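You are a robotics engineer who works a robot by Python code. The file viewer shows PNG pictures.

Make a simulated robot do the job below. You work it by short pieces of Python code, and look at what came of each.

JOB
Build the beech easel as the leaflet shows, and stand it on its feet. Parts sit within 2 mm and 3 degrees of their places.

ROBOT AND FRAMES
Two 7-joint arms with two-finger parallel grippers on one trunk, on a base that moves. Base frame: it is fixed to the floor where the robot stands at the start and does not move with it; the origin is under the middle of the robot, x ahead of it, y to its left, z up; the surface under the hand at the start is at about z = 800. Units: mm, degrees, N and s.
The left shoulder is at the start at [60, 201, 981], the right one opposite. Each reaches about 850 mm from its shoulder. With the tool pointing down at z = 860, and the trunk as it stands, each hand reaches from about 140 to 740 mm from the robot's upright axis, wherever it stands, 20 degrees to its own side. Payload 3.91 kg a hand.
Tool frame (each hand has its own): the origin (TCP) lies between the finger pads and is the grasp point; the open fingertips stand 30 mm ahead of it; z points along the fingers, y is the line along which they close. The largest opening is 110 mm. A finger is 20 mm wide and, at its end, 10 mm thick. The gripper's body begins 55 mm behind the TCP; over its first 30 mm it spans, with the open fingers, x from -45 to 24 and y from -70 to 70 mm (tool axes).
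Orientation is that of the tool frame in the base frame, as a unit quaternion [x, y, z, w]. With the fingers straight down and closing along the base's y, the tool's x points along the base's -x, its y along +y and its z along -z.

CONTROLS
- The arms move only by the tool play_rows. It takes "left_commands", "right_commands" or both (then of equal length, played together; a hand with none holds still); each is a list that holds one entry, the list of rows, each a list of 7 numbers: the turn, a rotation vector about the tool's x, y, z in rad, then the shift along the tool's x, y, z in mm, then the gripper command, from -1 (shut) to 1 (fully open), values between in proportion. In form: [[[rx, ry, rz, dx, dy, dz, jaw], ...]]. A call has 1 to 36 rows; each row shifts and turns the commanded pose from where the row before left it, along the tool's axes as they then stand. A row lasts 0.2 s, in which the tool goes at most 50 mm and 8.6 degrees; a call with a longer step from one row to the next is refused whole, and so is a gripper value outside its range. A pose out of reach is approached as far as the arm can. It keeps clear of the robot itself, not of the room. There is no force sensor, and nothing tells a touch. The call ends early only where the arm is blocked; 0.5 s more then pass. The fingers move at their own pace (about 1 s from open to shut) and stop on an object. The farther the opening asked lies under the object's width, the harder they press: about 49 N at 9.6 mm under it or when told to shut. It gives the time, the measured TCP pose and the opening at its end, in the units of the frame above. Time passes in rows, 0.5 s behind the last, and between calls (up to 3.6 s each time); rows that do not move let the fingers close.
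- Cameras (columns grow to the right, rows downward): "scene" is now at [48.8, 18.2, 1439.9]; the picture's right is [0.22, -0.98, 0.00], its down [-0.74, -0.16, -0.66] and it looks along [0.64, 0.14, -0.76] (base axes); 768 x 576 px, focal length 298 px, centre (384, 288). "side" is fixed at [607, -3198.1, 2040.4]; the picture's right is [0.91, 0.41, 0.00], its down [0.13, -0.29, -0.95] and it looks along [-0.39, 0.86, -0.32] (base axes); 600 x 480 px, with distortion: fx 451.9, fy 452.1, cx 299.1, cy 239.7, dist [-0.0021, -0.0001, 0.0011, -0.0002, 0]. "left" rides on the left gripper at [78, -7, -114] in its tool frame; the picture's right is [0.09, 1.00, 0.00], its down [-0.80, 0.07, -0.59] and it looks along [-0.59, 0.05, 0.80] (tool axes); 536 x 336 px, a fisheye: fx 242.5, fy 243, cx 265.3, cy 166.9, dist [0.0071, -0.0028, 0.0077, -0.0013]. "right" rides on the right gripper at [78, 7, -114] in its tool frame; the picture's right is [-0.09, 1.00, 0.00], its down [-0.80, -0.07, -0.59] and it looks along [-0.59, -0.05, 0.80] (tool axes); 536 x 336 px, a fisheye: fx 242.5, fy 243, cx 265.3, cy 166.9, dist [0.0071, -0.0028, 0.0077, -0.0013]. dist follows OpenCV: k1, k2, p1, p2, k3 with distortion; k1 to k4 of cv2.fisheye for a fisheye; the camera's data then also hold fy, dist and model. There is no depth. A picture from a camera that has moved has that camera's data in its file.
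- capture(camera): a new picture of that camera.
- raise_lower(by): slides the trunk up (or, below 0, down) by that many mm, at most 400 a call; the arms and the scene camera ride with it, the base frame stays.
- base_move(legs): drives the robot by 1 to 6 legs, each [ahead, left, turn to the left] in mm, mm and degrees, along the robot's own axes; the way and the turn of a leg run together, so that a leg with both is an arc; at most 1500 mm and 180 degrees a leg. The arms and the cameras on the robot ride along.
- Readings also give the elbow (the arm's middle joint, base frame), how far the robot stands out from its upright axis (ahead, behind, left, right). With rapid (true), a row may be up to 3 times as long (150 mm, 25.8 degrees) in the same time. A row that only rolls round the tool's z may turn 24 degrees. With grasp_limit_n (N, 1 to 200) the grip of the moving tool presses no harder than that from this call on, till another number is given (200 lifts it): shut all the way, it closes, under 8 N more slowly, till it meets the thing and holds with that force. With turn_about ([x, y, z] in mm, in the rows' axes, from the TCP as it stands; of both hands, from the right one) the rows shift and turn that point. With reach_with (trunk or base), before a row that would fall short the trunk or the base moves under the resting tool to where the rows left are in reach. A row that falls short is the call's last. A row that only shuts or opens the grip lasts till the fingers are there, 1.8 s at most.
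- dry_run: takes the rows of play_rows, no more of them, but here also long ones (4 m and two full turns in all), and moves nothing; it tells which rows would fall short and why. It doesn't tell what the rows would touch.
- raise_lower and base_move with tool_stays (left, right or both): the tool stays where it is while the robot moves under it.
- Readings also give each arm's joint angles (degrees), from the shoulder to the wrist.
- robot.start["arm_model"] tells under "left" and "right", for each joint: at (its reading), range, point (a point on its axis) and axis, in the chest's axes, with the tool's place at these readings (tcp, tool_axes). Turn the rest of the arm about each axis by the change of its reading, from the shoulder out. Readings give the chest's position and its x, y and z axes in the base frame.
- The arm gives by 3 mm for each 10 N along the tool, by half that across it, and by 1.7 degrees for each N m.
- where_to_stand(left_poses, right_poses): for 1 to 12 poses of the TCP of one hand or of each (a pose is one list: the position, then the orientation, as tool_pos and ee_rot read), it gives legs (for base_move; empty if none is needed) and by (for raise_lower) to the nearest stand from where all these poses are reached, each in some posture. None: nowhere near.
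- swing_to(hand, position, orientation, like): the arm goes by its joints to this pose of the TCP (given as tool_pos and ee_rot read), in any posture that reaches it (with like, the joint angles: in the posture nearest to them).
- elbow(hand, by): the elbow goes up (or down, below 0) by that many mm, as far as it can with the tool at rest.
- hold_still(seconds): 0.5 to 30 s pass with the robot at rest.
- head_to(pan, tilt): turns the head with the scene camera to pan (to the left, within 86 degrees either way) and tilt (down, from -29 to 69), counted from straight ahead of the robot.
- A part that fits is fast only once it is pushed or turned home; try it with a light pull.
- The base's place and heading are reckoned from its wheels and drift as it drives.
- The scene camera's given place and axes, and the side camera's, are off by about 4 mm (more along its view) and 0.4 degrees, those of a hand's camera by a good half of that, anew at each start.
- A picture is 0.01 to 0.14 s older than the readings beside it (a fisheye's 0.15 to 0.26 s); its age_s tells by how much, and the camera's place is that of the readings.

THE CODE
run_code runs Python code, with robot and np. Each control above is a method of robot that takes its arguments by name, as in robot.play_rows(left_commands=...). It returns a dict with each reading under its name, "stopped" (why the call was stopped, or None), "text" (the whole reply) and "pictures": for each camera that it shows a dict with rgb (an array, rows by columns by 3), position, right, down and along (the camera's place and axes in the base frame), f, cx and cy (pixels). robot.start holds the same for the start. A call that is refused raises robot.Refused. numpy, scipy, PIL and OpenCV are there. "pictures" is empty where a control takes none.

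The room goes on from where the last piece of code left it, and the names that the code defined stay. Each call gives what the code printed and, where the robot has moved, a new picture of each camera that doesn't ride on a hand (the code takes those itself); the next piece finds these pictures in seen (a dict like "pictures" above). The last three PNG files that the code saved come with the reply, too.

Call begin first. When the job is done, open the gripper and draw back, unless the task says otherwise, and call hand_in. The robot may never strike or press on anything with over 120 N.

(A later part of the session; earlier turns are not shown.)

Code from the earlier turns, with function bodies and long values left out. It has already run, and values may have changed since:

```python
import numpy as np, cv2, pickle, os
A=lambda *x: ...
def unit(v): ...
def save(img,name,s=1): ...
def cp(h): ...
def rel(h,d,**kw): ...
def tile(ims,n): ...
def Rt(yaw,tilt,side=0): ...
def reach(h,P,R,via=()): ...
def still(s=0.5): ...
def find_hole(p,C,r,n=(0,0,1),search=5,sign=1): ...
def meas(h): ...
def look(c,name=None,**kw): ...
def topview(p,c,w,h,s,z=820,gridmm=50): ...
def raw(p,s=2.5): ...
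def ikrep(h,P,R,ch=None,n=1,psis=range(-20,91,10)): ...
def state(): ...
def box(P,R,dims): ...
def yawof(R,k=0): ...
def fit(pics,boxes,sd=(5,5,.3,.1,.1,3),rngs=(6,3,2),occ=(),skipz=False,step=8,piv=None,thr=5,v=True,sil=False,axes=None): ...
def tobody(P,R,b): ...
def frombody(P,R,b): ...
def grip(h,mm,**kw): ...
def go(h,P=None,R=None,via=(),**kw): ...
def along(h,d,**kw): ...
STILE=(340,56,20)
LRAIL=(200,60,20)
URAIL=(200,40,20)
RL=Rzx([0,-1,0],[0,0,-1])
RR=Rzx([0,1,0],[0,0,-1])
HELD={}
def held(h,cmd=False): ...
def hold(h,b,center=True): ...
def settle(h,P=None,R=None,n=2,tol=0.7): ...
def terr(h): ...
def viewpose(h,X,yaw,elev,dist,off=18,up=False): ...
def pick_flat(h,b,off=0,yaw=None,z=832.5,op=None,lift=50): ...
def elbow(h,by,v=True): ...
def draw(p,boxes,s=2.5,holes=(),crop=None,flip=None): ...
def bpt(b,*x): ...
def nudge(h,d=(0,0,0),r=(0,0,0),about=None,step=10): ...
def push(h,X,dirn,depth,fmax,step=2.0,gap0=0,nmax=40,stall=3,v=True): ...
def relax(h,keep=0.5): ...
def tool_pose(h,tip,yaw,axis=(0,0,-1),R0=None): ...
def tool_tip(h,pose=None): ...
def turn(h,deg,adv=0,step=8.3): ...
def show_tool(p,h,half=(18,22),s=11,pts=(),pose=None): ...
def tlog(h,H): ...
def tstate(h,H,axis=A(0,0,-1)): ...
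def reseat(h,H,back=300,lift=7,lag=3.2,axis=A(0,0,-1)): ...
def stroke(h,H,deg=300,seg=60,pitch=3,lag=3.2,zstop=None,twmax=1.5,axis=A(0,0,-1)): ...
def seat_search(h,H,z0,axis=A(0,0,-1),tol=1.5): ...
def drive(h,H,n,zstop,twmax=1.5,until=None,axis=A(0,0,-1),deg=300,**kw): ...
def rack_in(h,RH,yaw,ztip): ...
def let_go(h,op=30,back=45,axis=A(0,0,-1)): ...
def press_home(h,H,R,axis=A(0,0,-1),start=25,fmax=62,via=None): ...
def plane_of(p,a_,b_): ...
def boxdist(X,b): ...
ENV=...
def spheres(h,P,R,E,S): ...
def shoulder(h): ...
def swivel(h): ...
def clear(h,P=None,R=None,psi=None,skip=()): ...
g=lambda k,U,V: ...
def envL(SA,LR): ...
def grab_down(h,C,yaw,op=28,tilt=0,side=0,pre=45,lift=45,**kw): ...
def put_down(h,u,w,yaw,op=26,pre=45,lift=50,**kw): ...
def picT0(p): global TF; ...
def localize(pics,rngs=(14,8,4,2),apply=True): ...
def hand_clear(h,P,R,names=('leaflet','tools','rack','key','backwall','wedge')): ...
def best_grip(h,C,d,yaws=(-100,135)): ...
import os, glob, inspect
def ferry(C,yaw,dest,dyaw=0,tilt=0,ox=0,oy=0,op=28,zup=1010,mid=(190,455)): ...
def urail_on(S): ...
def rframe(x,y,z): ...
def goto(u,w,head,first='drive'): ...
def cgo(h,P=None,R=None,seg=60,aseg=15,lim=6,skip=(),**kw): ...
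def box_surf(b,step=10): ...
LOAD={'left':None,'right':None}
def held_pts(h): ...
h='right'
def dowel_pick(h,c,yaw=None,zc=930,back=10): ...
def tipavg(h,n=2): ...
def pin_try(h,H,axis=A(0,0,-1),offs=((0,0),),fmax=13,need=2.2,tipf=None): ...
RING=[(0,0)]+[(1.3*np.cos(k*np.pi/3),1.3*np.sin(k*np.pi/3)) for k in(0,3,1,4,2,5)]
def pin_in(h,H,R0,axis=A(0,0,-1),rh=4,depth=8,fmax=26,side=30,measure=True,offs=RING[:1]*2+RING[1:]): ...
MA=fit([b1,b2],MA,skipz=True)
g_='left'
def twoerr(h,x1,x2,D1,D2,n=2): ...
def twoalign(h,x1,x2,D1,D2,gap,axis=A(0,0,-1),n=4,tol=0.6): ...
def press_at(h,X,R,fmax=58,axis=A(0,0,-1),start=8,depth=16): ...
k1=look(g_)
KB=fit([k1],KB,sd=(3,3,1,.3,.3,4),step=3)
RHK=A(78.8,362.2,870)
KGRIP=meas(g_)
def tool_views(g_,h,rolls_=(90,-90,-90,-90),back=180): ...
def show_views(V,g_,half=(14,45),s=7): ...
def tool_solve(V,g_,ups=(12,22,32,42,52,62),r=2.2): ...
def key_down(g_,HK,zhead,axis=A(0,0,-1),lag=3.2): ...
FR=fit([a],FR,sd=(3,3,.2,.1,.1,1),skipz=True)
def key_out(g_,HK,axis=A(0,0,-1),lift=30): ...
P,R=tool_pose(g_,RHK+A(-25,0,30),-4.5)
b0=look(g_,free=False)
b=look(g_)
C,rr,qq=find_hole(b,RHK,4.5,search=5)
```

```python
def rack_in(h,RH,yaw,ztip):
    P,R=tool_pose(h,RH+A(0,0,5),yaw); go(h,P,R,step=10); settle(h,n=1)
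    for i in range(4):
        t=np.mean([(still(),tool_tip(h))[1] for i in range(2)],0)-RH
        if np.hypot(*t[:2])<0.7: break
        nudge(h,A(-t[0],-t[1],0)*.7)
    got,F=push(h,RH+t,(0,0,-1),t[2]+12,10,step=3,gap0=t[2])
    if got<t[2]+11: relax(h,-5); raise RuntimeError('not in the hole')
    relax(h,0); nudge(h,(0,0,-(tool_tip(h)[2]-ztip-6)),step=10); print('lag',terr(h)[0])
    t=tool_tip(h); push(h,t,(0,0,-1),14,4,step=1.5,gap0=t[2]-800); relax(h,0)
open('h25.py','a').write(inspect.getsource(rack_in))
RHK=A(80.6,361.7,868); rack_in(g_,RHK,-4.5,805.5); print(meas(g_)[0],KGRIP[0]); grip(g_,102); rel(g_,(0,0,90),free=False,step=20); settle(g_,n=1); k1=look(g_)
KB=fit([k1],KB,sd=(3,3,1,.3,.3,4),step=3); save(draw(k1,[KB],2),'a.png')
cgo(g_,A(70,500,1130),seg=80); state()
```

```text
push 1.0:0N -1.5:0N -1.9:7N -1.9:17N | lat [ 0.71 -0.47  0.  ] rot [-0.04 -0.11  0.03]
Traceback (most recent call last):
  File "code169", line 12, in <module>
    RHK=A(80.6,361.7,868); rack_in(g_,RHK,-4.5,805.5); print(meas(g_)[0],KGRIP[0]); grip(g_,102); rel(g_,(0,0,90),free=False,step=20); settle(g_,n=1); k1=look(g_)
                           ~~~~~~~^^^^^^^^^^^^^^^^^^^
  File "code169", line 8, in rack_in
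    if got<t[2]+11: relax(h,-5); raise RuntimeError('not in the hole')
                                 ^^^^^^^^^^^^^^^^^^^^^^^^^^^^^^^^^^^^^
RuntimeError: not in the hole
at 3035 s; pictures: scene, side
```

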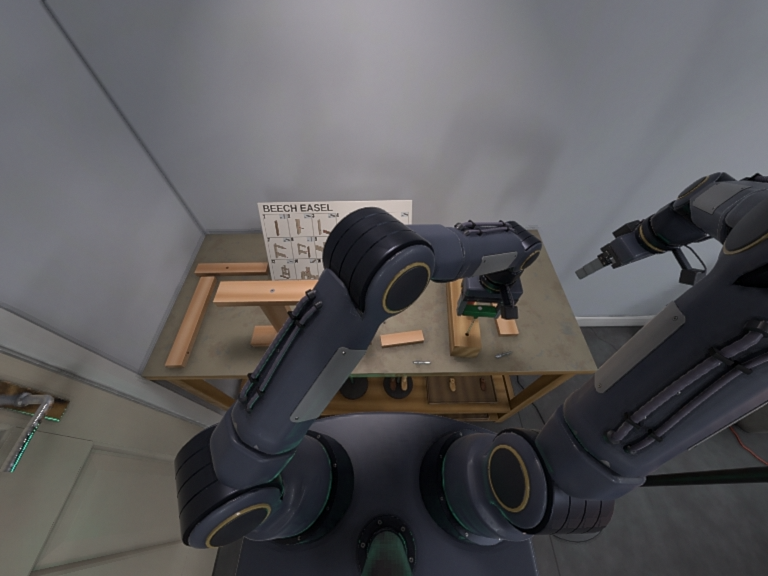

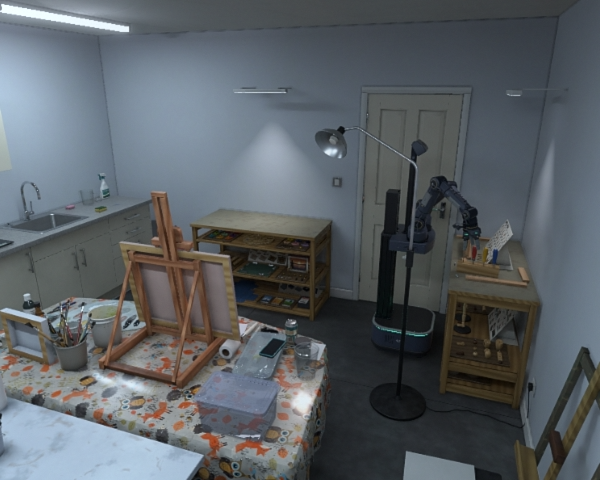

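```python
grip(h,100); Pv,Rv=viewpose(h,RHK,90,30,215); print(Pv,ikrep(h,Pv,Rv),hand_clear(h,Pv,Rv))
cgo(h,Pv+A(0,-50,50),Rv,seg=80); cgo(h,Pv,Rv); settle(h,n=1); a=look(h); b=look(g_)
save(tile([show_tool(a,g_,(25,30),8,pts=[RHK]),show_tool(b,g_,(25,30),8,pts=[RHK])],2),'a.png'); print(tool_tip(g_)); save(raw(a),'b.png')
```

```text
right opening 99.7 err [ 0.62 -0.37  0.82]
[ 87.73 308.51 942.05] r m48 psi40 [  56   43   35  104   -4   50 -114] el[-130  109 1309] 9.136046544577447
nearest (9, 'tools', 42, [88.0, 309.0, 942.0])
[ 80.92 361.42 871.7 ]
at 3046 s; pictures: scene, side, a.png, b.png
```

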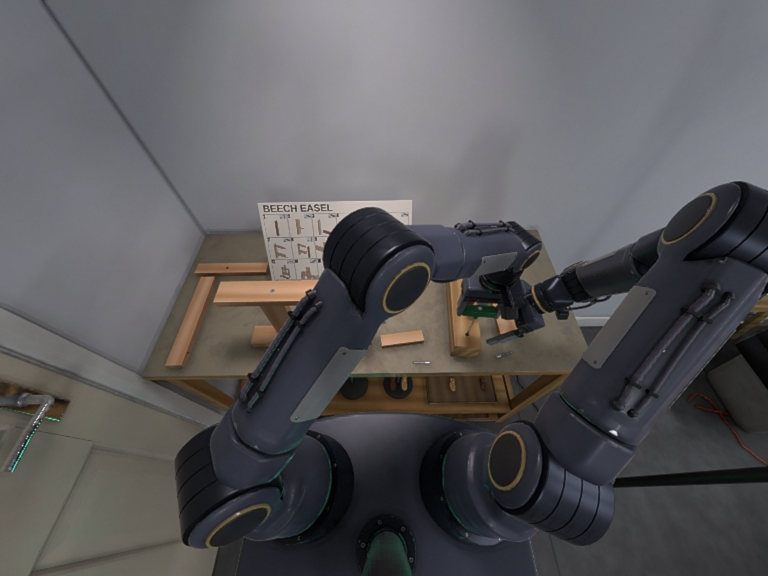

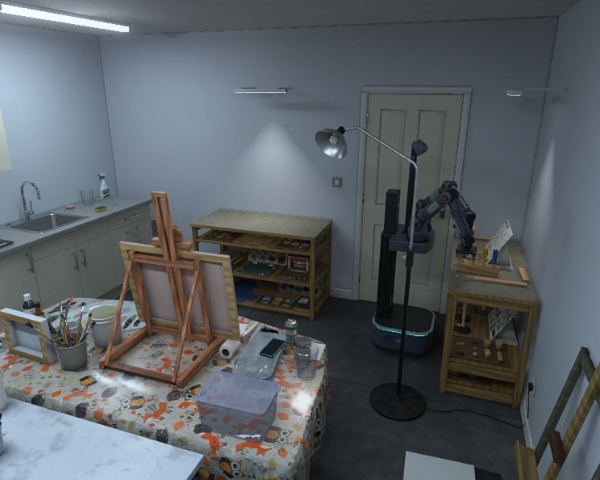

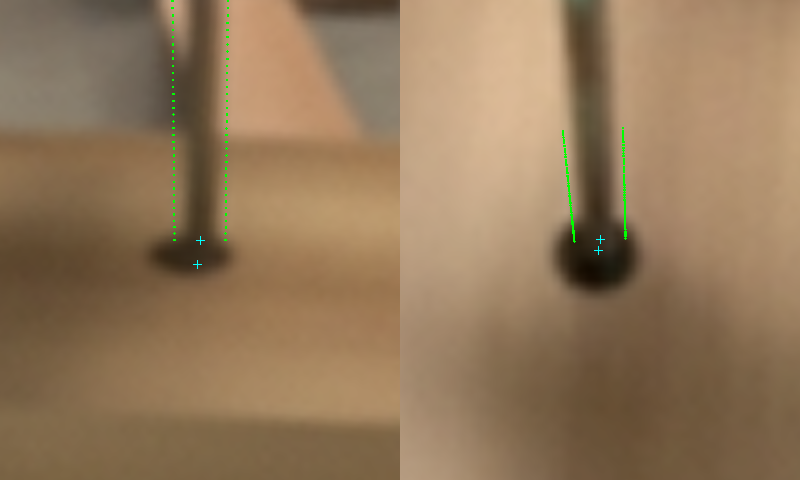

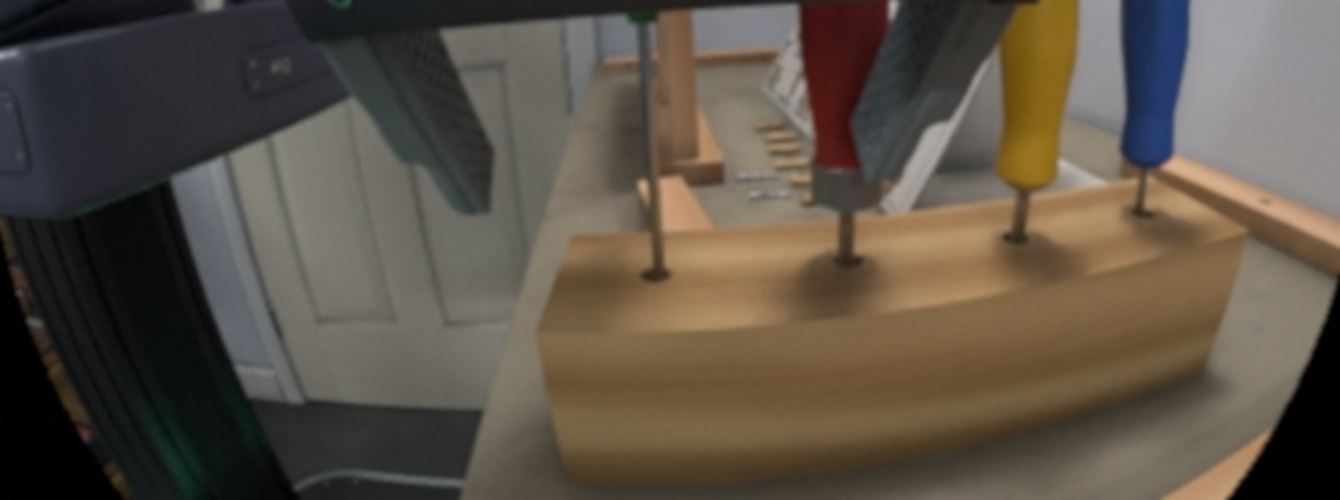

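```python
cgo(h,cp(h)+A(0,-60,40))
RHK=A(79.6,361.9,869.5)
def tooltipavg(h,n=2): return np.mean([(still(),tool_tip(h))[1] for i in range(n)],0)
def rack_in(h,RH,yaw,ztip,first=True):
    if first: P,R=tool_pose(h,RH+A(0,0,4),yaw); go(h,P,R,step=10); settle(h,n=1)
    if not pin_try(h,RH,offs=RING[:1]*2+[(.7*a,.7*b) for a,b in RING[1:]],fmax=12,need=7,tipf=tooltipavg): raise RuntimeError('not in the hole')
    nudge(h,(0,0,-(tool_tip(h)[2]-ztip-6)),step=10); print('lag',terr(h)[0])
    t=tool_tip(h); push(h,t,(0,0,-1),14,4,step=1.5,gap0=t[2]-800); relax(h,0)
open('h25.py','a').write(inspect.getsource(tooltipavg)+inspect.getsource(rack_in))
rack_in(g_,RHK,-4.5,805.5,first=False); print(meas(g_)[0],KGRIP[0]); grip(g_,102); rel(g_,(0,0,90),free=False,step=20); settle(g_,n=1); k1=look(g_)
KB=fit([k1],KB,sd=(3,3,1,.3,.3,4),step=3); save(draw(k1,[KB],2),'a.png')
cgo(g_,A(70,500,1130),seg=80); state()
```

```text
nearest (17, 'tools', 42, [88.0, 301.0, 947.0])
push 1.8:0N -0.3:0N -1.3:0N -2.8:0N -4.4:0N -5.8:0N -7.0:0N -7.9:2N | lat [ 0.66 -0.42  0.  ] rot [-0.   -0.01 -0.  ]
lag [-0.56  1.71  0.48]
push 9.0:0N 7.8:0N 6.2:0N 6.1:2N 5.6:5N | lat [ 0.24 -1.3   0.  ] rot [0.16 0.32 0.02]
[ 81.35 360.85 938.42] [ 79.33 362.49 938.67]
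left opening 102.1 err [-0.5   0.54 -0.23]
fit d [ 1.58 -3.05 -0.95  0.09  1.   -0.39] n 88 med px 0.17 sd [0.18 0.12 0.5  0.3  0.34 0.21] -> P [ 81.22 358.64 921.7 ] yaw 85.17
left [  70.25  499.43 1130.  ] z [ 0.01  0.01 -1.  ] x [-1.    0.08 -0.01] op 102.1 q [-51.5  38.4  -8.9  87.3 -10.3  69.2  44.3] el [-123.63  714.7  1447.2 ]
right [ 87.07 247.17 981.5 ] z [ 0.    0.67 -0.74] x [-0.   -0.74 -0.67] op 99.7 q [  23.1   34.3  -18.2   96.5   29.1   68.3 -144.9] el [ -83.56  210.3  1382.2 ]
robot [-315.3   582.93   -0.08] chest z 1142.8999999999999 t 3078.6
at 3079 s; pictures: scene, side, a.png
```

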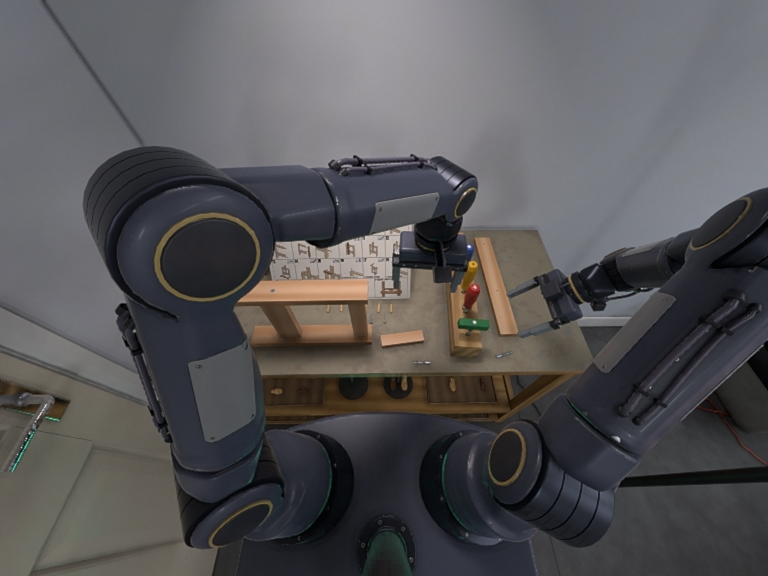

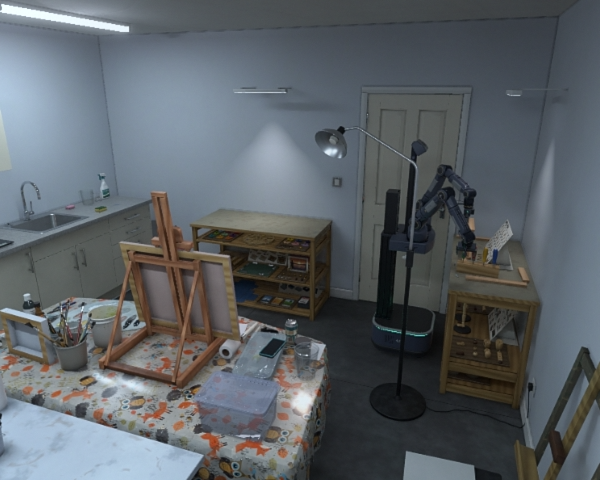

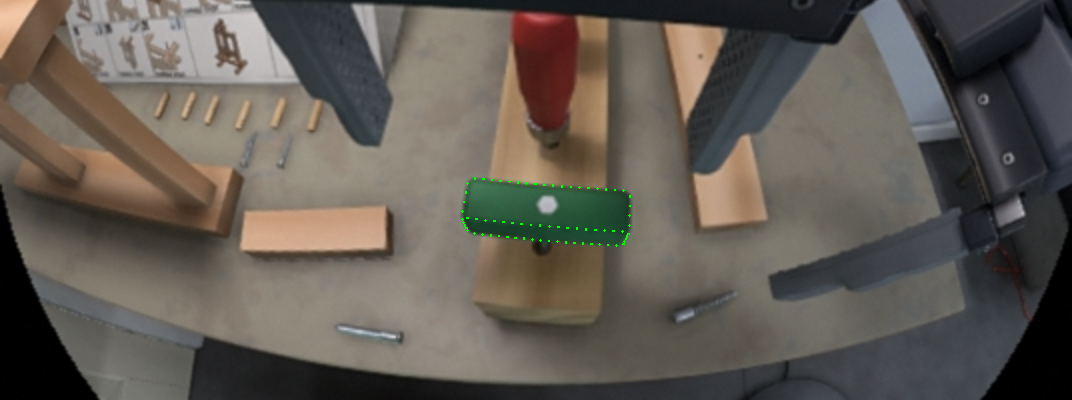

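```python
cgo(g_,A(20,800,1160),Rt(-20,15),seg=90); elbow(g_,60)
cgo(h,A(60,200,960),Rt(30,20)); cgo(h,A(65,235,900),Rt(-20,0)); settle(h,n=1); a=look(h)
save(topview(a,(50,245),100,70,7,z=804.5,gridmm=10),'a.png'); state()
```

```text
left elbow [-322.01  855.09 1465.9 ]
left [  21.35  800.22 1161.  ] z [ 0.24 -0.09 -0.97] x [-0.91  0.33 -0.26] op 102.1 q [ 31.1 -13.1  34.3 122.1  -9.4  55.5 -14.6] el [-321.61  856.37 1465.  ]
right [ 65.48 234.75 900.9 ] z [ 0.  0. -1.] x [-0.94  0.34  0.  ] op 99.7 q [-18.3  50.6 -57.4 114.6  46.7  31.4 -43.5] el [  -9.04  379.21 1369.8 ]
robot [-315.2   582.93   -0.08] chest z 1142.4999999999998 t 3095.6
at 3096 s; pictures: scene, side, a.png
```

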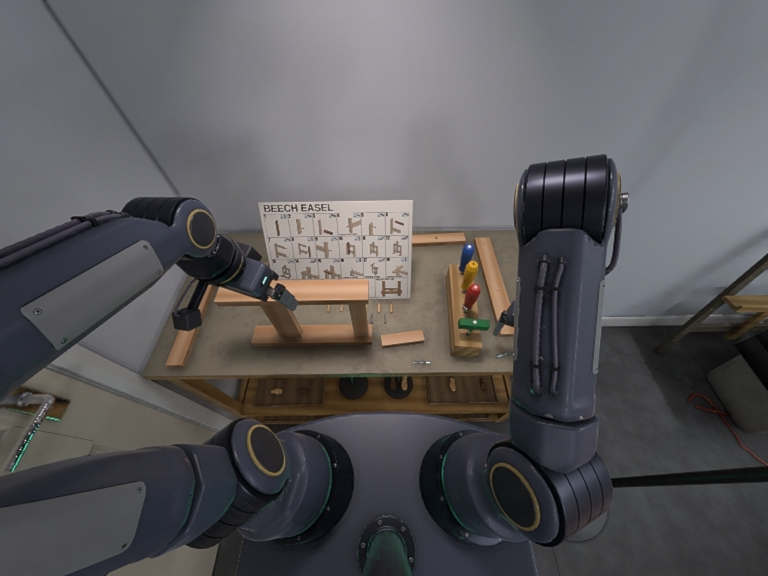

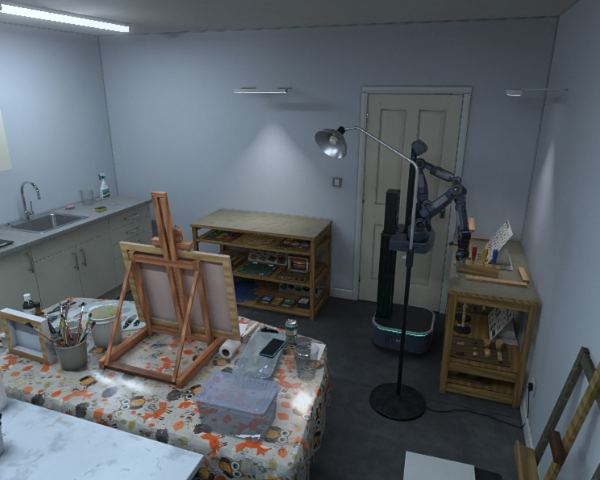

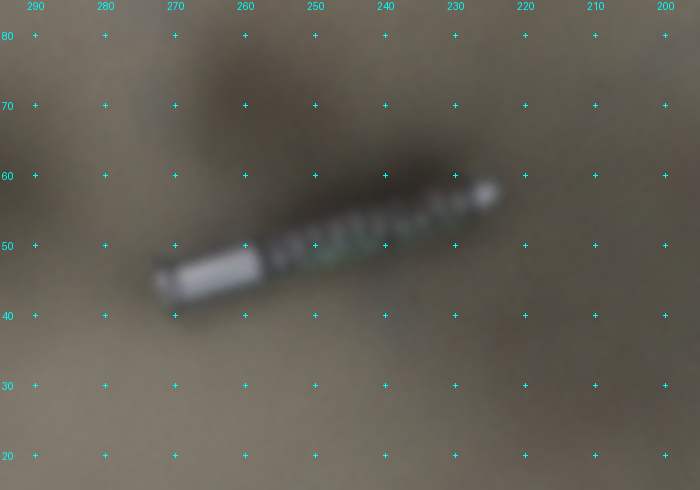

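```python
elbow(h,60)
grab_down(h,A(52,243,804),-64,30,0)
cgo(h,A(52,240,1070),seg=80); cgo(h,A(150,500,1070),Rt(0,0),seg=80); cgo(h,A(175,515,900)); put_down(h,180,515,0)
cgo(h,A(150,500,1080),seg=80); a=look(h); grip(h,85); cgo(h,A(270,225,1080),Rt(1,0),seg=90); elbow(h,50); cgo(h,A(290,226,920),seg=80); settle(h,n=1); b=look(h)
MA=fit([b],MA,sd=(3,3,.05,.05,.05,1),skipz=True); print(find_hole(b,A(254,227.5,818),2.2))
save(tile([raw(a,2),draw(b,[MA],2)],1),'a.png'); print(MA); state()
```

```text
right elbow [ -26.65  334.2  1385.6 ]
right opening 29.7 err [0.67 0.37 0.27]
right opening 5.0 err [ 0.15 -0.13  0.4 ]
down err [0.68 0.32 0.12] opening 5.0 5.0
right opening 11.2 err [-1.05  0.47 -0.  ]
right opening 26.3 err [-1.18  0.08  0.3 ]
right cmd [170.   510.   947.27] err [ 1.69  3.6  -0.57] [-0.12 -0.11 -0.27] open 26.3
right opening 84.9 err [ 1.55  1.77 -1.3 ]
right elbow [  -9.67  338.65 1370.1 ]
fit d [-0.03  0.06  0.   -0.   -0.    0.1 ] n 47 med px 0.08 sd [3.   0.1  0.05 0.05 0.05 0.07] -> P [292.97 228.04 809.83] yaw -178.77
(array([256.51, 227.36, 818.  ]), 1.7183229245384743, np.float32(0.70341307))
[array([292.97, 228.04, 809.83]), array([[-1.  ,  0.02, -0.  ],
       [-0.02, -1.  , -0.  ],
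       [-0.  , -0.  ,  1.  ]]), array([-190.,  -26.,   -9.]), array([190.,  26.,   9.])]
left [  21.8   799.48 1160.1 ] z [ 0.24 -0.09 -0.97] x [-0.91  0.33 -0.26] op 102.1 q [ 31.1 -13.2  34.3 122.2  -9.4  55.4 -14.6] el [-321.85  858.59 1465.  ]
right [290.32 225.55 920.1 ] z [-0. -0. -1.] x [-1.   -0.01  0.  ] op 84.9 q [ -1.7  62.9 -37.2  59.3  15.6  58.2 -24.2] el [  44.45  331.59 1289.1 ]
robot [-315.2   582.93   -0.08] chest z 1142.5999999999997 t 3140.0
at 3140 s; pictures: scene, side, a.png
```

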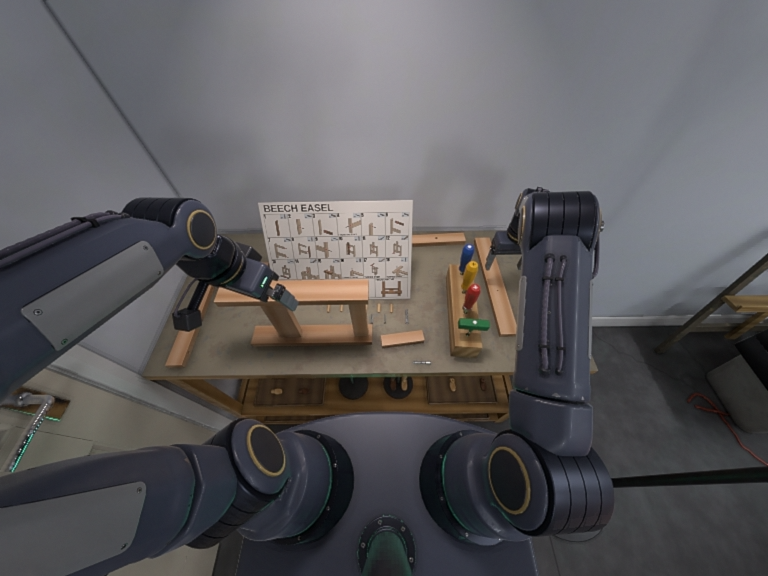

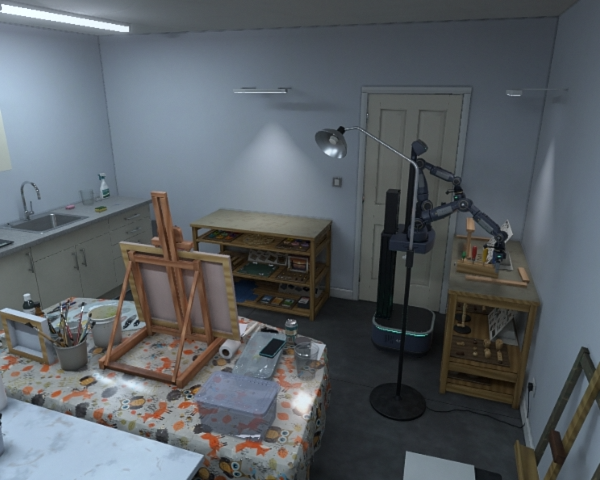

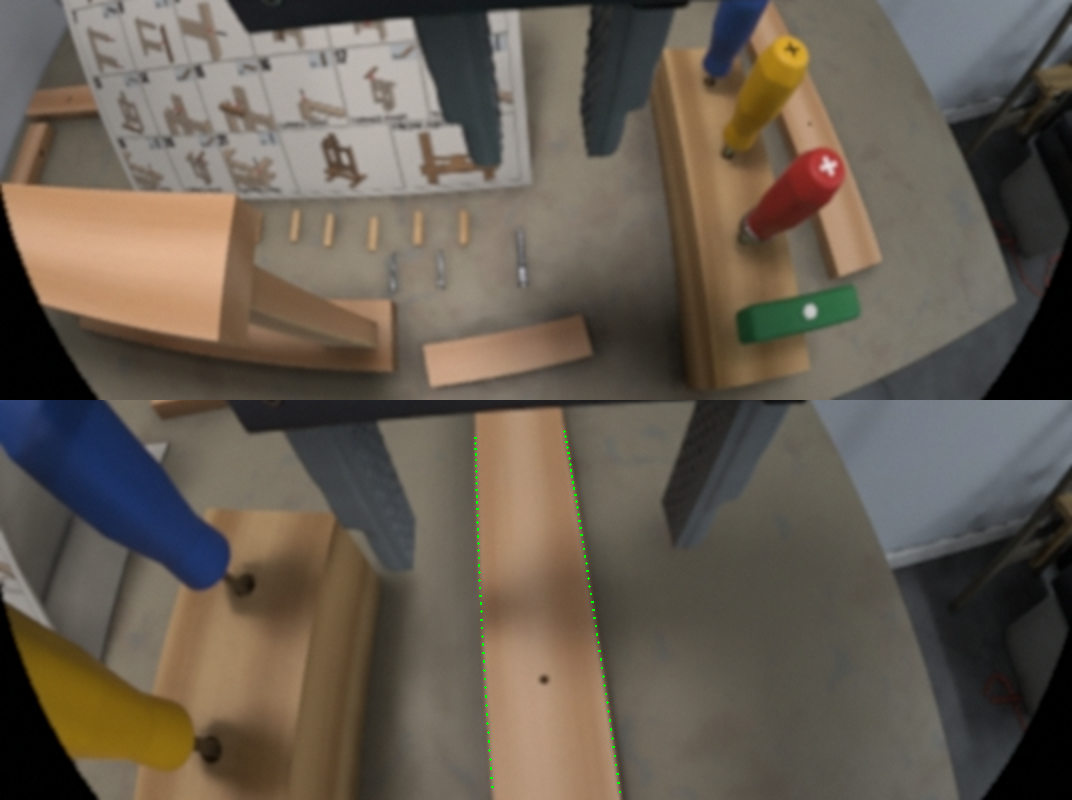

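```python
MA[0][0]=295; MA[0][2]=809
pick_flat(h,MA,off=25,yaw=1,z=832,op=76,lift=60)
cgo(h,A(220,200,1000),seg=80); cgo(h,A(120,300,1170),Rt(45,0),seg=80); cgo(h,A(80,400,1190),Rt(90,0),seg=80); elbow(h,60); state()
PH=A(40,500,1170)
print(ikrep(h,PH,RR,psis=[10,30,50]),reach(h,PH,RR)); print(ikrep(g_,PH+A(0,44,50),RL,psis=[10,30,50]),reach(g_,PH+A(0,140,50),RL))
```

```text
right opening 75.9 err [ 0.32 -0.55  0.2 ]
right opening 51.4 err [-0.7  -0.08 -0.3 ]
in hand [-25.97   0.    23.  ] y was -0.05
right elbow [-212.19  329.93 1476.5 ]
left [  21.82  799.78 1160.  ] z [ 0.24 -0.09 -0.97] x [-0.91  0.33 -0.26] op 102.1 q [ 31.1 -13.   34.4 122.1  -9.6  55.4 -14.5] el [-321.02  857.53 1466.1 ]
right [  79.17  398.89 1188.8 ] z [-0.  0. -1.] x [-0. -1. -0.] op 51.4 q [-58.4  13.9 -48.3  99.4  -9.4  75.2 -76.6] el [-212.19  329.93 1476.5 ]
robot [-315.2   582.93   -0.08] chest z 1141.3999999999999 t 3159.1
r m29 psi30 [  34   24   25  123 -117  -72   38] el[-142  197 1404] (True, 'every row is in reach')
l m28 psi10 [-34  23 -27 124 -89 -77  38] el[-148  818 1460] (True, 'every row is in reach')
at 3159 s; pictures: scene, side
```

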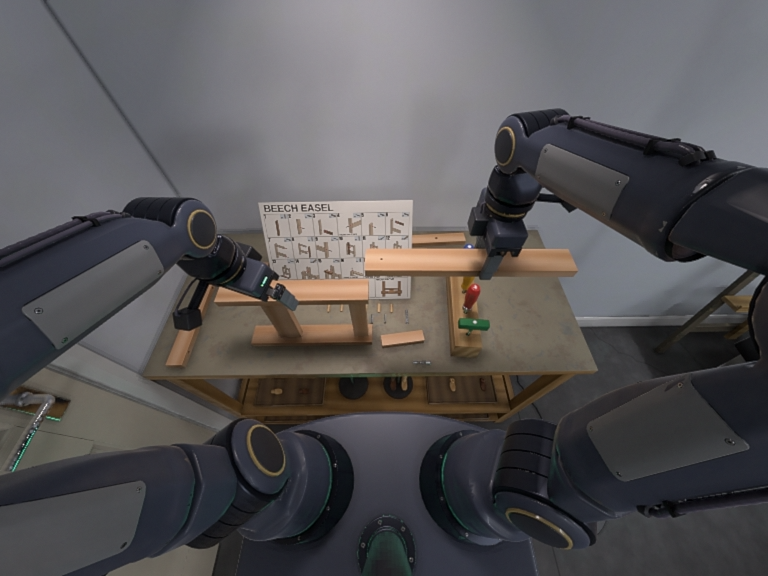

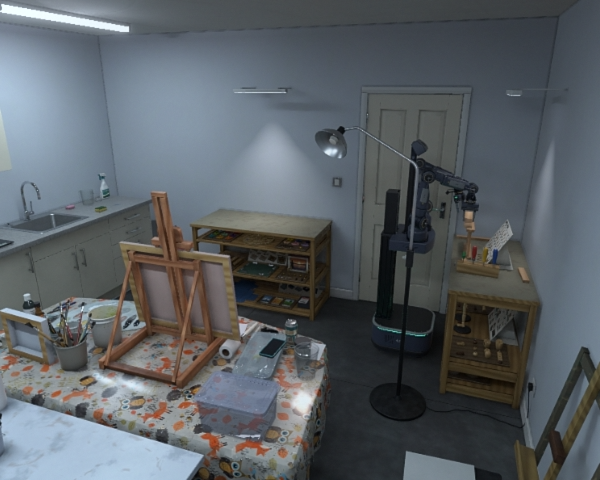

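```python
cgo(h,PH,RR,seg=60); settle(h,n=1); mb=held(h); print(mb[0])
grip(g_,80); PL=bpt(mb,-25,0,0)-RL[:,2]*22
cgo(g_,PL+A(0,150,0),RL,seg=70); settle(g_,n=1); a=look(g_)
mb2=fit([a],mb,sd=(2,1,2,.3,.3,.3),rngs=(4,2))
save(draw(a,[mb2]),'a.png'); state()
```

```text
[  40.28  523.5  1195.49]
left opening 80.0 err [ 1.27  0.27 -1.32]
fit d [-0.59  0.53  0.01 -0.02  0.04  0.01] n 59 med px 0.13 sd [0.11 0.7  2.   0.27 0.07 0.3 ] -> P [  39.69  524.03 1195.5 ] yaw 111.42
left [  40.07  695.23 1220.9 ] z [-0. -1. -0.] x [-0.  0. -1.] op 80.0 q [  13.5   13.5   -3.2  119.6   64.8   88.1 -135.8] el [-176.78  909.01 1446.8 ]
right [  40.09  501.19 1169.6 ] z [0.01 1.   0.  ] x [-0.  0. -1.] op 51.4 q [ -18.    26.7  -36.8  123.9   75.2   94.2 -151.3] el [-111.23  316.26 1444.  ]
robot [-315.2   582.93   -0.08] chest z 1142.5999999999997 t 3175.3
at 3175 s; pictures: scene, side, a.png
```

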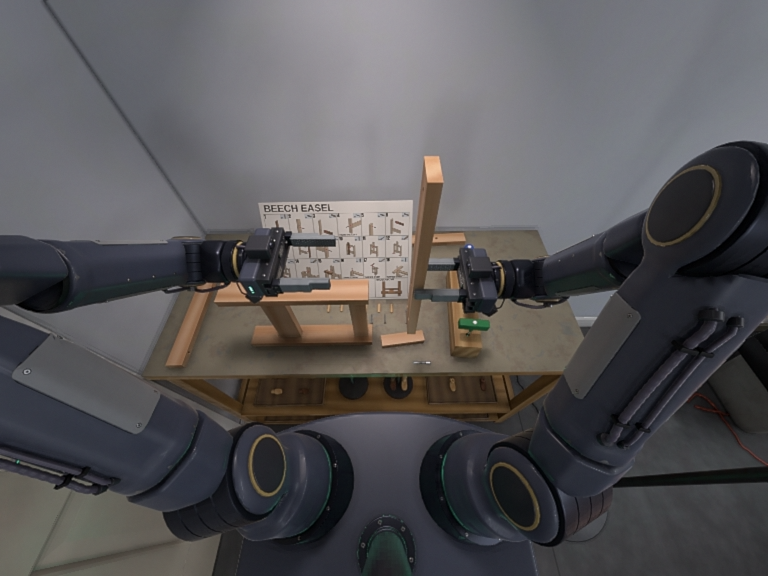

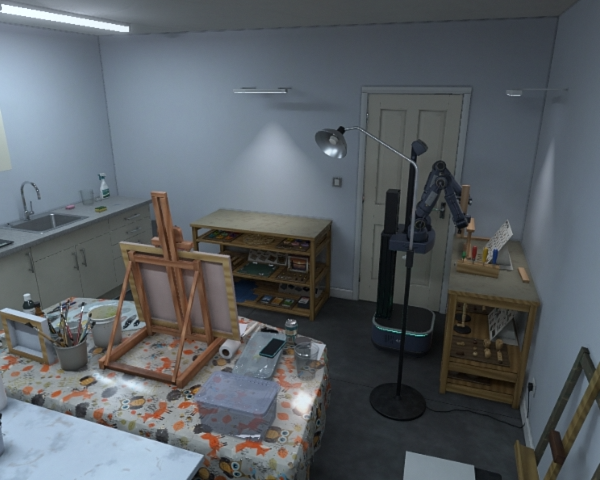

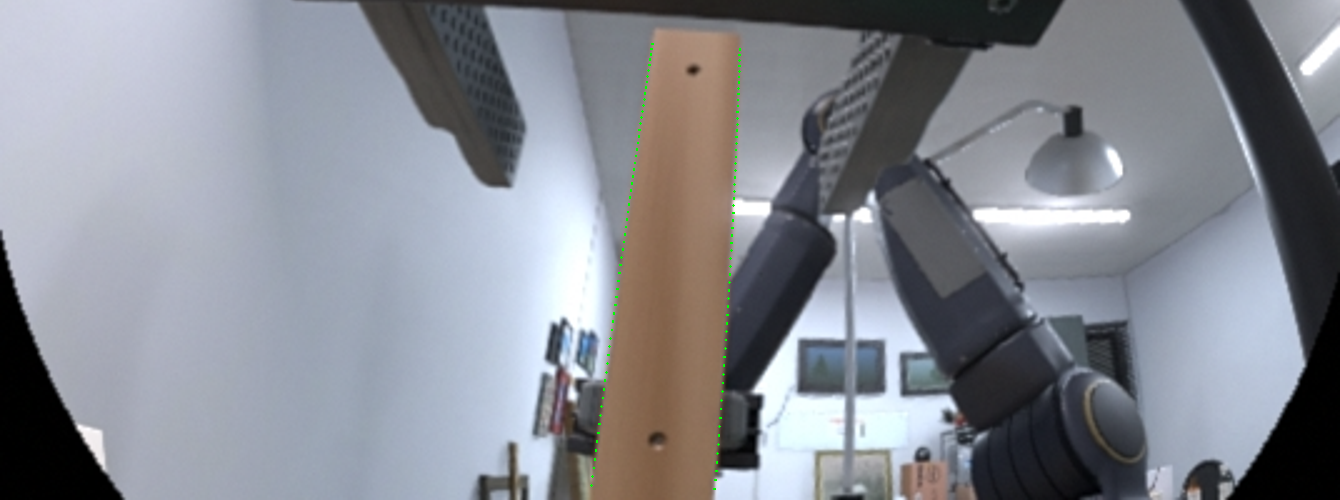

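```python
PL=bpt(mb2,-25,0,0)-RL[:,2]*22
go(g_,PL+A(0,50,0),RL); settle(g_,n=1); go(g_,PL,RL,step=12); settle(g_,n=1,tol=1.2); grip(g_,0); hold(g_,mb2)
grip(h,80); HELD[h]=None; along(h,-70,free=False); cgo(h,A(80,330,1160),Rt(60,30),seg=80)
cgo(g_,A(40,680,1230),Rt(-90,0),seg=70); a=look(g_)
cgo(g_,A(60,1020,1170),Rt(0,0),seg=80); elbow(g_,60)
save(draw(a,[frombody(a['P'],a['R'],HELD[g_])]),'a.png'); state()
```

```text
left opening 51.4 err [ 0.85 -0.63 -1.3 ]
in hand [24.63 -0.   22.15] y was -0.01
right opening 79.7 err [-1.3  -0.01 -0.4 ]
left cmd [  39.82  590.61 1223.67] err [ 2.93 -1.67 -1.77] [0.05 0.12 0.14] open 51.4
nearest (16, 'stileB', -1, [40.0, 581.0, 1223.0])
left cmd [  48.57  825.71 1204.29] err [-1.52  0.36 -3.19] [-0.26  0.01  0.23] open 51.4
left elbow [-207.93  880.05 1462.9 ]
left [  59.74 1019.67 1172.7 ] z [ 0.  0. -1.] x [-1.  0. -0.] op 51.4 q [-20.3   8.8 -51.4  90.1 -11.   74.2 -28.2] el [-207.93  880.05 1462.9 ]
right [  79.52  331.17 1160.3 ] z [ 0.25  0.44 -0.86] x [-0.43 -0.75 -0.5 ] op 79.7 q [-30.2  -0.8 -41.7 110.9  10.4  57.2 -79.1] el [-260.3   257.82 1459.6 ]
robot [-315.2   582.93   -0.08] chest z 1142.4999999999998 t 3205.5
at 3205 s; pictures: scene, side, a.png
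```

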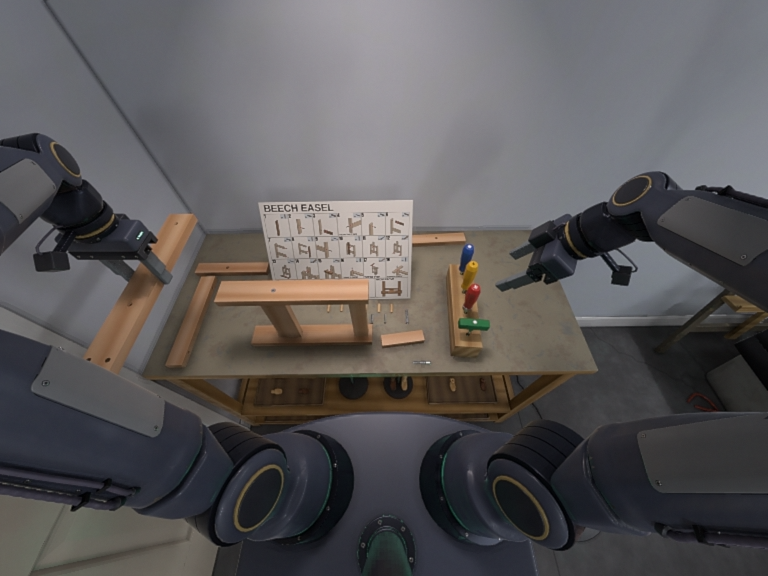

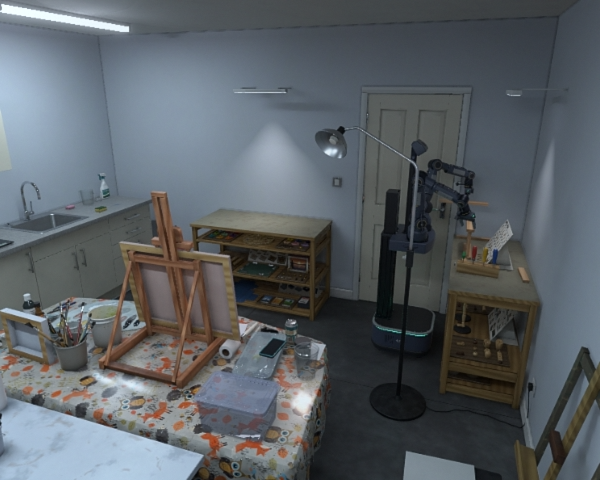

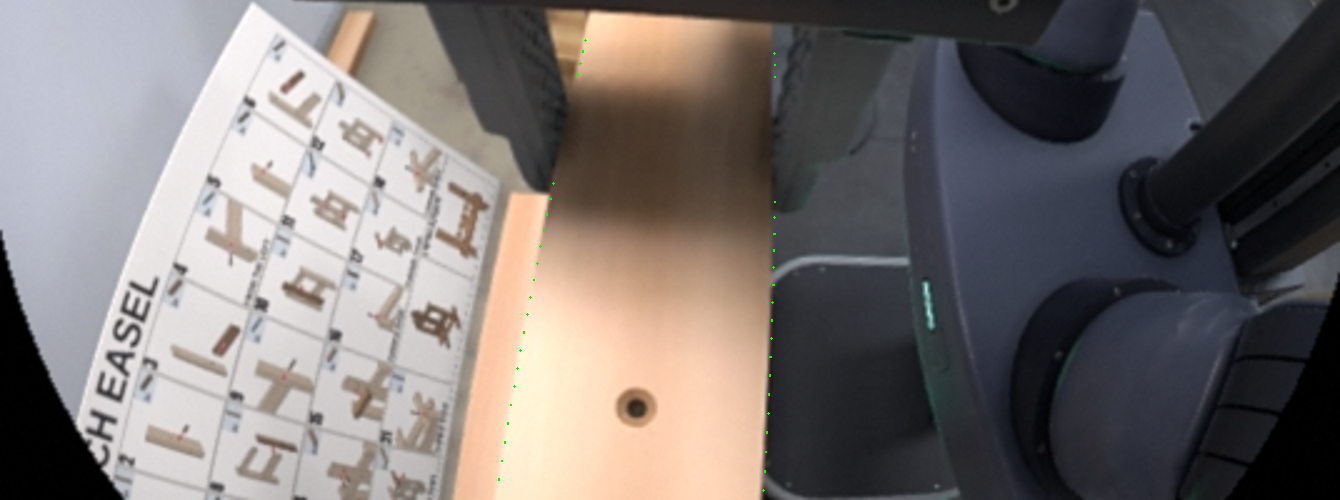

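```python
def frame_boxes(P,R):
    """frame axes: x to the top, y from the right stile to the left one, z to the front; origin in the middle"""
    Y=np.stack([R[:,1],-R[:,0],R[:,2]],1); S=np.stack([R[:,0],R[:,2],-R[:,1]],1)
    return [box(P+R@A(0,110,0),S,STILE),box(P+R@A(-60,0,0),Y,LRAIL),box(P+R@A(140,0,0),Y,URAIL),box(P+R@A(0,-110,0),S,STILE)]
def frame_pose(F):
    S=F[0][1]; R=np.stack([S[:,0],-S[:,2],S[:,1]],1); return F[0][0]-R@A(0,110,0),R
x=FR[3][1][:,0]*A(1,1,0); x=unit(x); Rf=np.stack([x,A(0,0,-1),np.cross(x,A(0,0,-1))],1); print(Rf)
FR=frame_boxes(A(109.3,789.6,920),Rf)
def env_frame(F):
    for n in('stileA','lrail','urail','stileB','mast','ledge','clamp','footA','footB'): ENV.pop(n,None)
    for n,b in zip(('stileA','lrail','urail','stileB','mast','ledge','clamp','footA','footB'),F): ENV[n]=b
open('h26.py','w').write(''.join(inspect.getsource(f) for f in(frame_boxes,frame_pose,env_frame)))
env_frame(FR); grip(h,85)
cgo(h,A(100,500,1150),Rt(0,0),seg=80); cgo(h,A(110,680,1140),Rt(-85,0),seg=80); elbow(h,80); settle(h,n=1); a=look(h)
FR=fit([a],FR,sd=(3,3,.1,.05,.05,1),skipz=True); save(draw(a,FR),'a.png')
Pg=bpt(FR[3],7,0,0); Pg[2]=1047; Rg=Rt(yawof(FR[3][1]),0)
cgo(h,Pg+A(0,0,45),Rg); settle(h,n=1); go(h,Pg,Rg,step=12); settle(h,n=1,tol=1.2); grip(h,0)
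Pm,Rm=meas(h); LOAD[h]=[tobody(Pm,Rm,b) for b in FR]; HELD[h]=LOAD[h][3]; env_frame([])
rel(h,(0,0,40),step=8,free=False); still(); print(terr(h)); state()
```

```text
[[ 0.01  0.    1.  ]
 [-1.    0.    0.01]
 [ 0.   -1.    0.  ]]
right opening 85.7 err [-1.45  0.34  0.6 ]
right elbow [-152.36  523.71 1425.6 ]
fit d [-1.88 -1.7   0.    0.   -0.    0.56] n 43 med px 0.20 sd [0.28 0.27 0.1  0.05 0.05 0.11] -> P [107.42 787.9  810.  ] yaw -89.14
right opening 55.6 err [ 0.63 -0.    1.2 ]
(array([-0.43,  0.34,  0.42]), array([ 0.23,  0.09, -0.05]))
left [  60.69 1021.7  1171.5 ] z [ 0.  0. -1.] x [-1.  0. -0.] op 51.4 q [-20.6   8.5 -51.3  90.3 -11.3  74.2 -27.8] el [-208.29  880.58 1462.  ]
right [ 106.3   781.63 1086.7 ] z [-0.  0. -1.] x [-0.01  1.    0.  ] op 55.6 q [-66.1  64.9 -34.9  61.1  18.2  75.  127.4] el [-133.11  590.66 1372.  ]
robot [-315.2   582.93   -0.08] chest z 1141.8999999999999 t 3227.4
at 3227 s; pictures: scene, side, a.png
```

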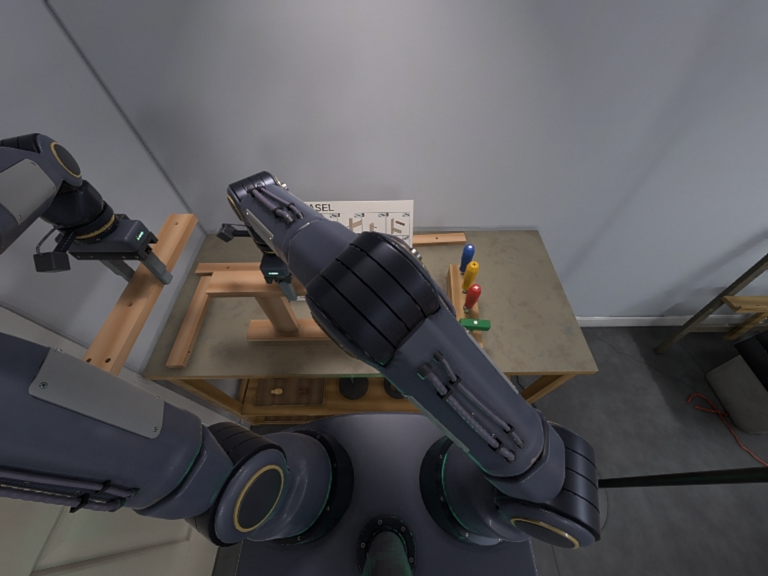

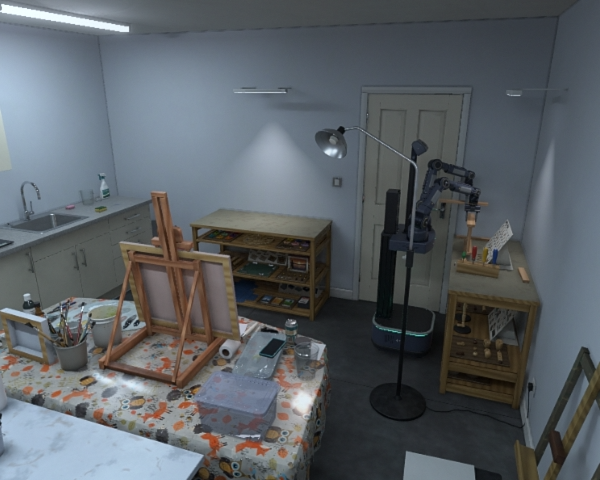

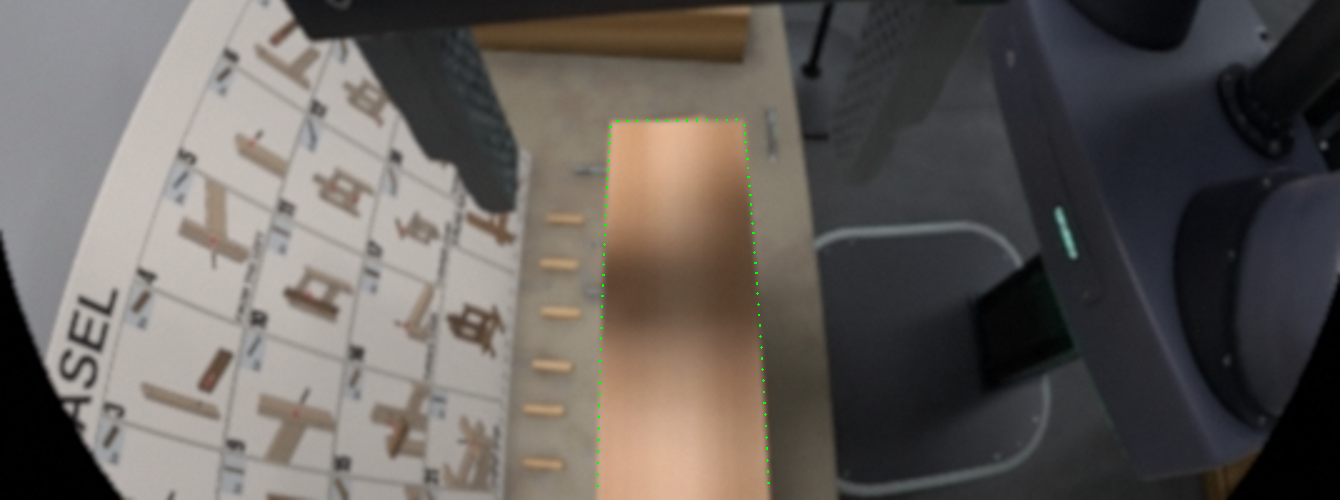

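```python
cgo(h,A(90,680,1200),step=20); cgo(h,A(70,600,1275),step=20); cgo(h,A(90,300,1275),Rt(-70,0),step=25); cgo(h,A(170,110,1270),Rt(0,0),step=25)
cgo(h,A(182,90,1075),step=25); settle(h,n=1)
t=meas(h)[0]; push(h,t,(0,0,-1),36,10,step=4,gap0=t[2]-1047); relax(h,0)
Pm,Rm=meas(h); FR=[frombody(Pm,Rm,b) for b in LOAD[h]]; grip(h,85); HELD[h]=None; LOAD[h]=None; rel(h,(0,0,60),free=False); env_frame(FR)
cgo(h,A(130,200,1120),Rt(-60,25)); state()
Rg=Rt(-90,55); Pg=FR[1][0]-Rg[:,2]*23; print(Pg,ikrep(h,Pg,Rg),hand_clear(h,Pg,Rg),hand_clear(h,Pg-Rg[:,2]*45,Rg),hand_clear(h,Pg,Rg,names=('stileB',)))
```

```text
push 23.9:0N 19.2:0N 15.9:0N 11.7:0N 7.0:0N 3.9:0N 0.8:2N 0.8:16N | lat [ 0.05 -0.62  0.  ] rot [ 0.06  0.16 -0.05]
right opening 84.8 err [ 0.26  0.64 -0.96]
left [  60.37 1020.12 1173.6 ] z [ 0.  0. -1.] x [-1.  0. -0.] op 51.9 q [-20.3   8.7 -51.4  90.2 -11.   74.1 -28.1] el [-209.79  879.29 1463.7 ]
right [ 132.92  200.52 1119.8 ] z [ 0.21 -0.37 -0.91] x [-0.46  0.78 -0.42] op 84.8 q [-52.4  31.6 -79.9 105.8  -4.5  39.5  42.4] el [-151.51  411.83 1465.7 ]
robot [-315.2   582.93   -0.08] chest z 1142.2999999999997 t 3267.6
[115.1  108.57 932.13] r m47 psi-20 [-15  60 -47 105 104 -36 -29] el[  27  392 1326] 40.350028639342156 21.471756632630985 22.68868331040767
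at 3268 s; pictures: scene, side
```

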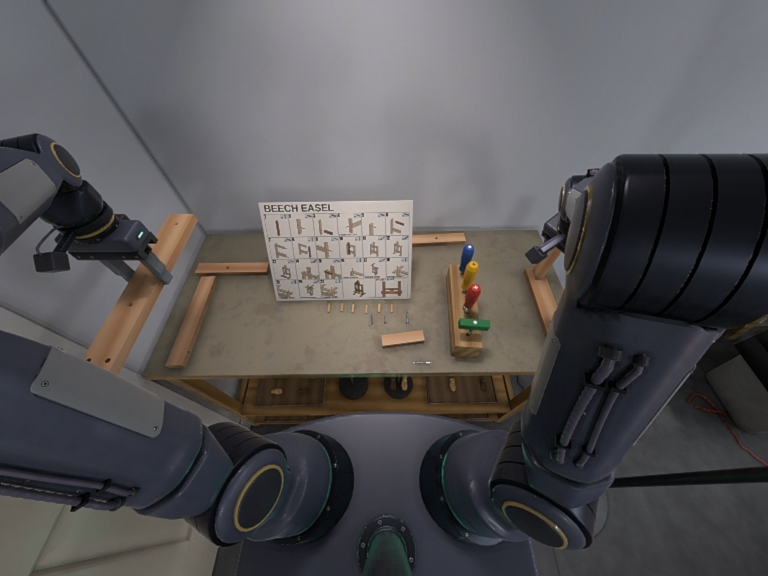

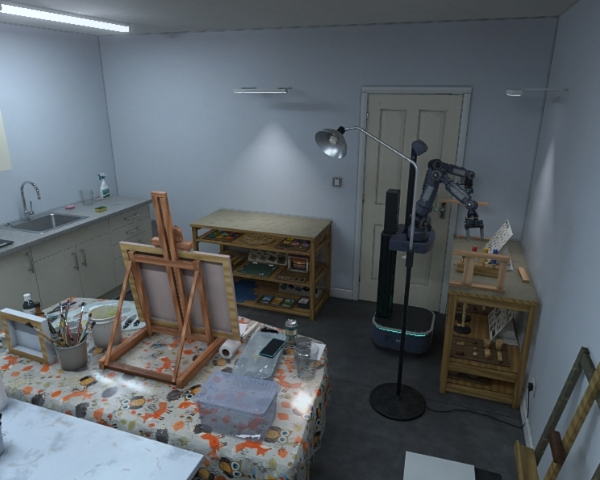

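```python
cgo(h,A(115,175,1080),Rt(-90,25)); cgo(h,A(115,160,985),Rt(-90,35)); cgo(h,Pg-Rg[:,2]*45,Rg); settle(h,n=1); a=look(h)
FR=fit([a],FR,sd=(3,3,.1,.05,.05,1),skipz=True); env_frame(FR)
print(find_hole(a,bpt(FR[1],0,0,10),1.5,n=FR[1][1][:,2],search=3),bpt(FR[1],0,0,10))
save(draw(a,FR,holes=[]),'a.png'); state()
```

```text
fit d [-1.1  -0.09  1.14 -0.06  0.3  -0.18] n 147 med px 0.27 sd [0.08 0.17 0.12 0.05 0.04 0.07] -> P [174.12  89.79 810.14] yaw -0.36
(array([114.55,  99.93, 920.57]), 1.2312466879008712, np.float32(0.7127758)) [114.64  99.93 920.41]
left [  59.93 1020.96 1173.1 ] z [ 0.  0. -1.] x [-1.  0. -0.] op 51.9 q [-20.4   8.6 -51.4  90.3 -11.1  74.1 -28.1] el [-210.86  878.36 1462.3 ]
right [115.44 145.17 958.3 ] z [-0.   -0.82 -0.57] x [-0.    0.57 -0.82] op 84.8 q [-37.5  86.5 -79.1 108.4  12.6  19.1  81.9] el [   9.57  562.34 1232.8 ]
robot [-315.2   582.93   -0.08] chest z 1143.5999999999997 t 3275.3
at 3275 s; pictures: scene, side, a.png
```

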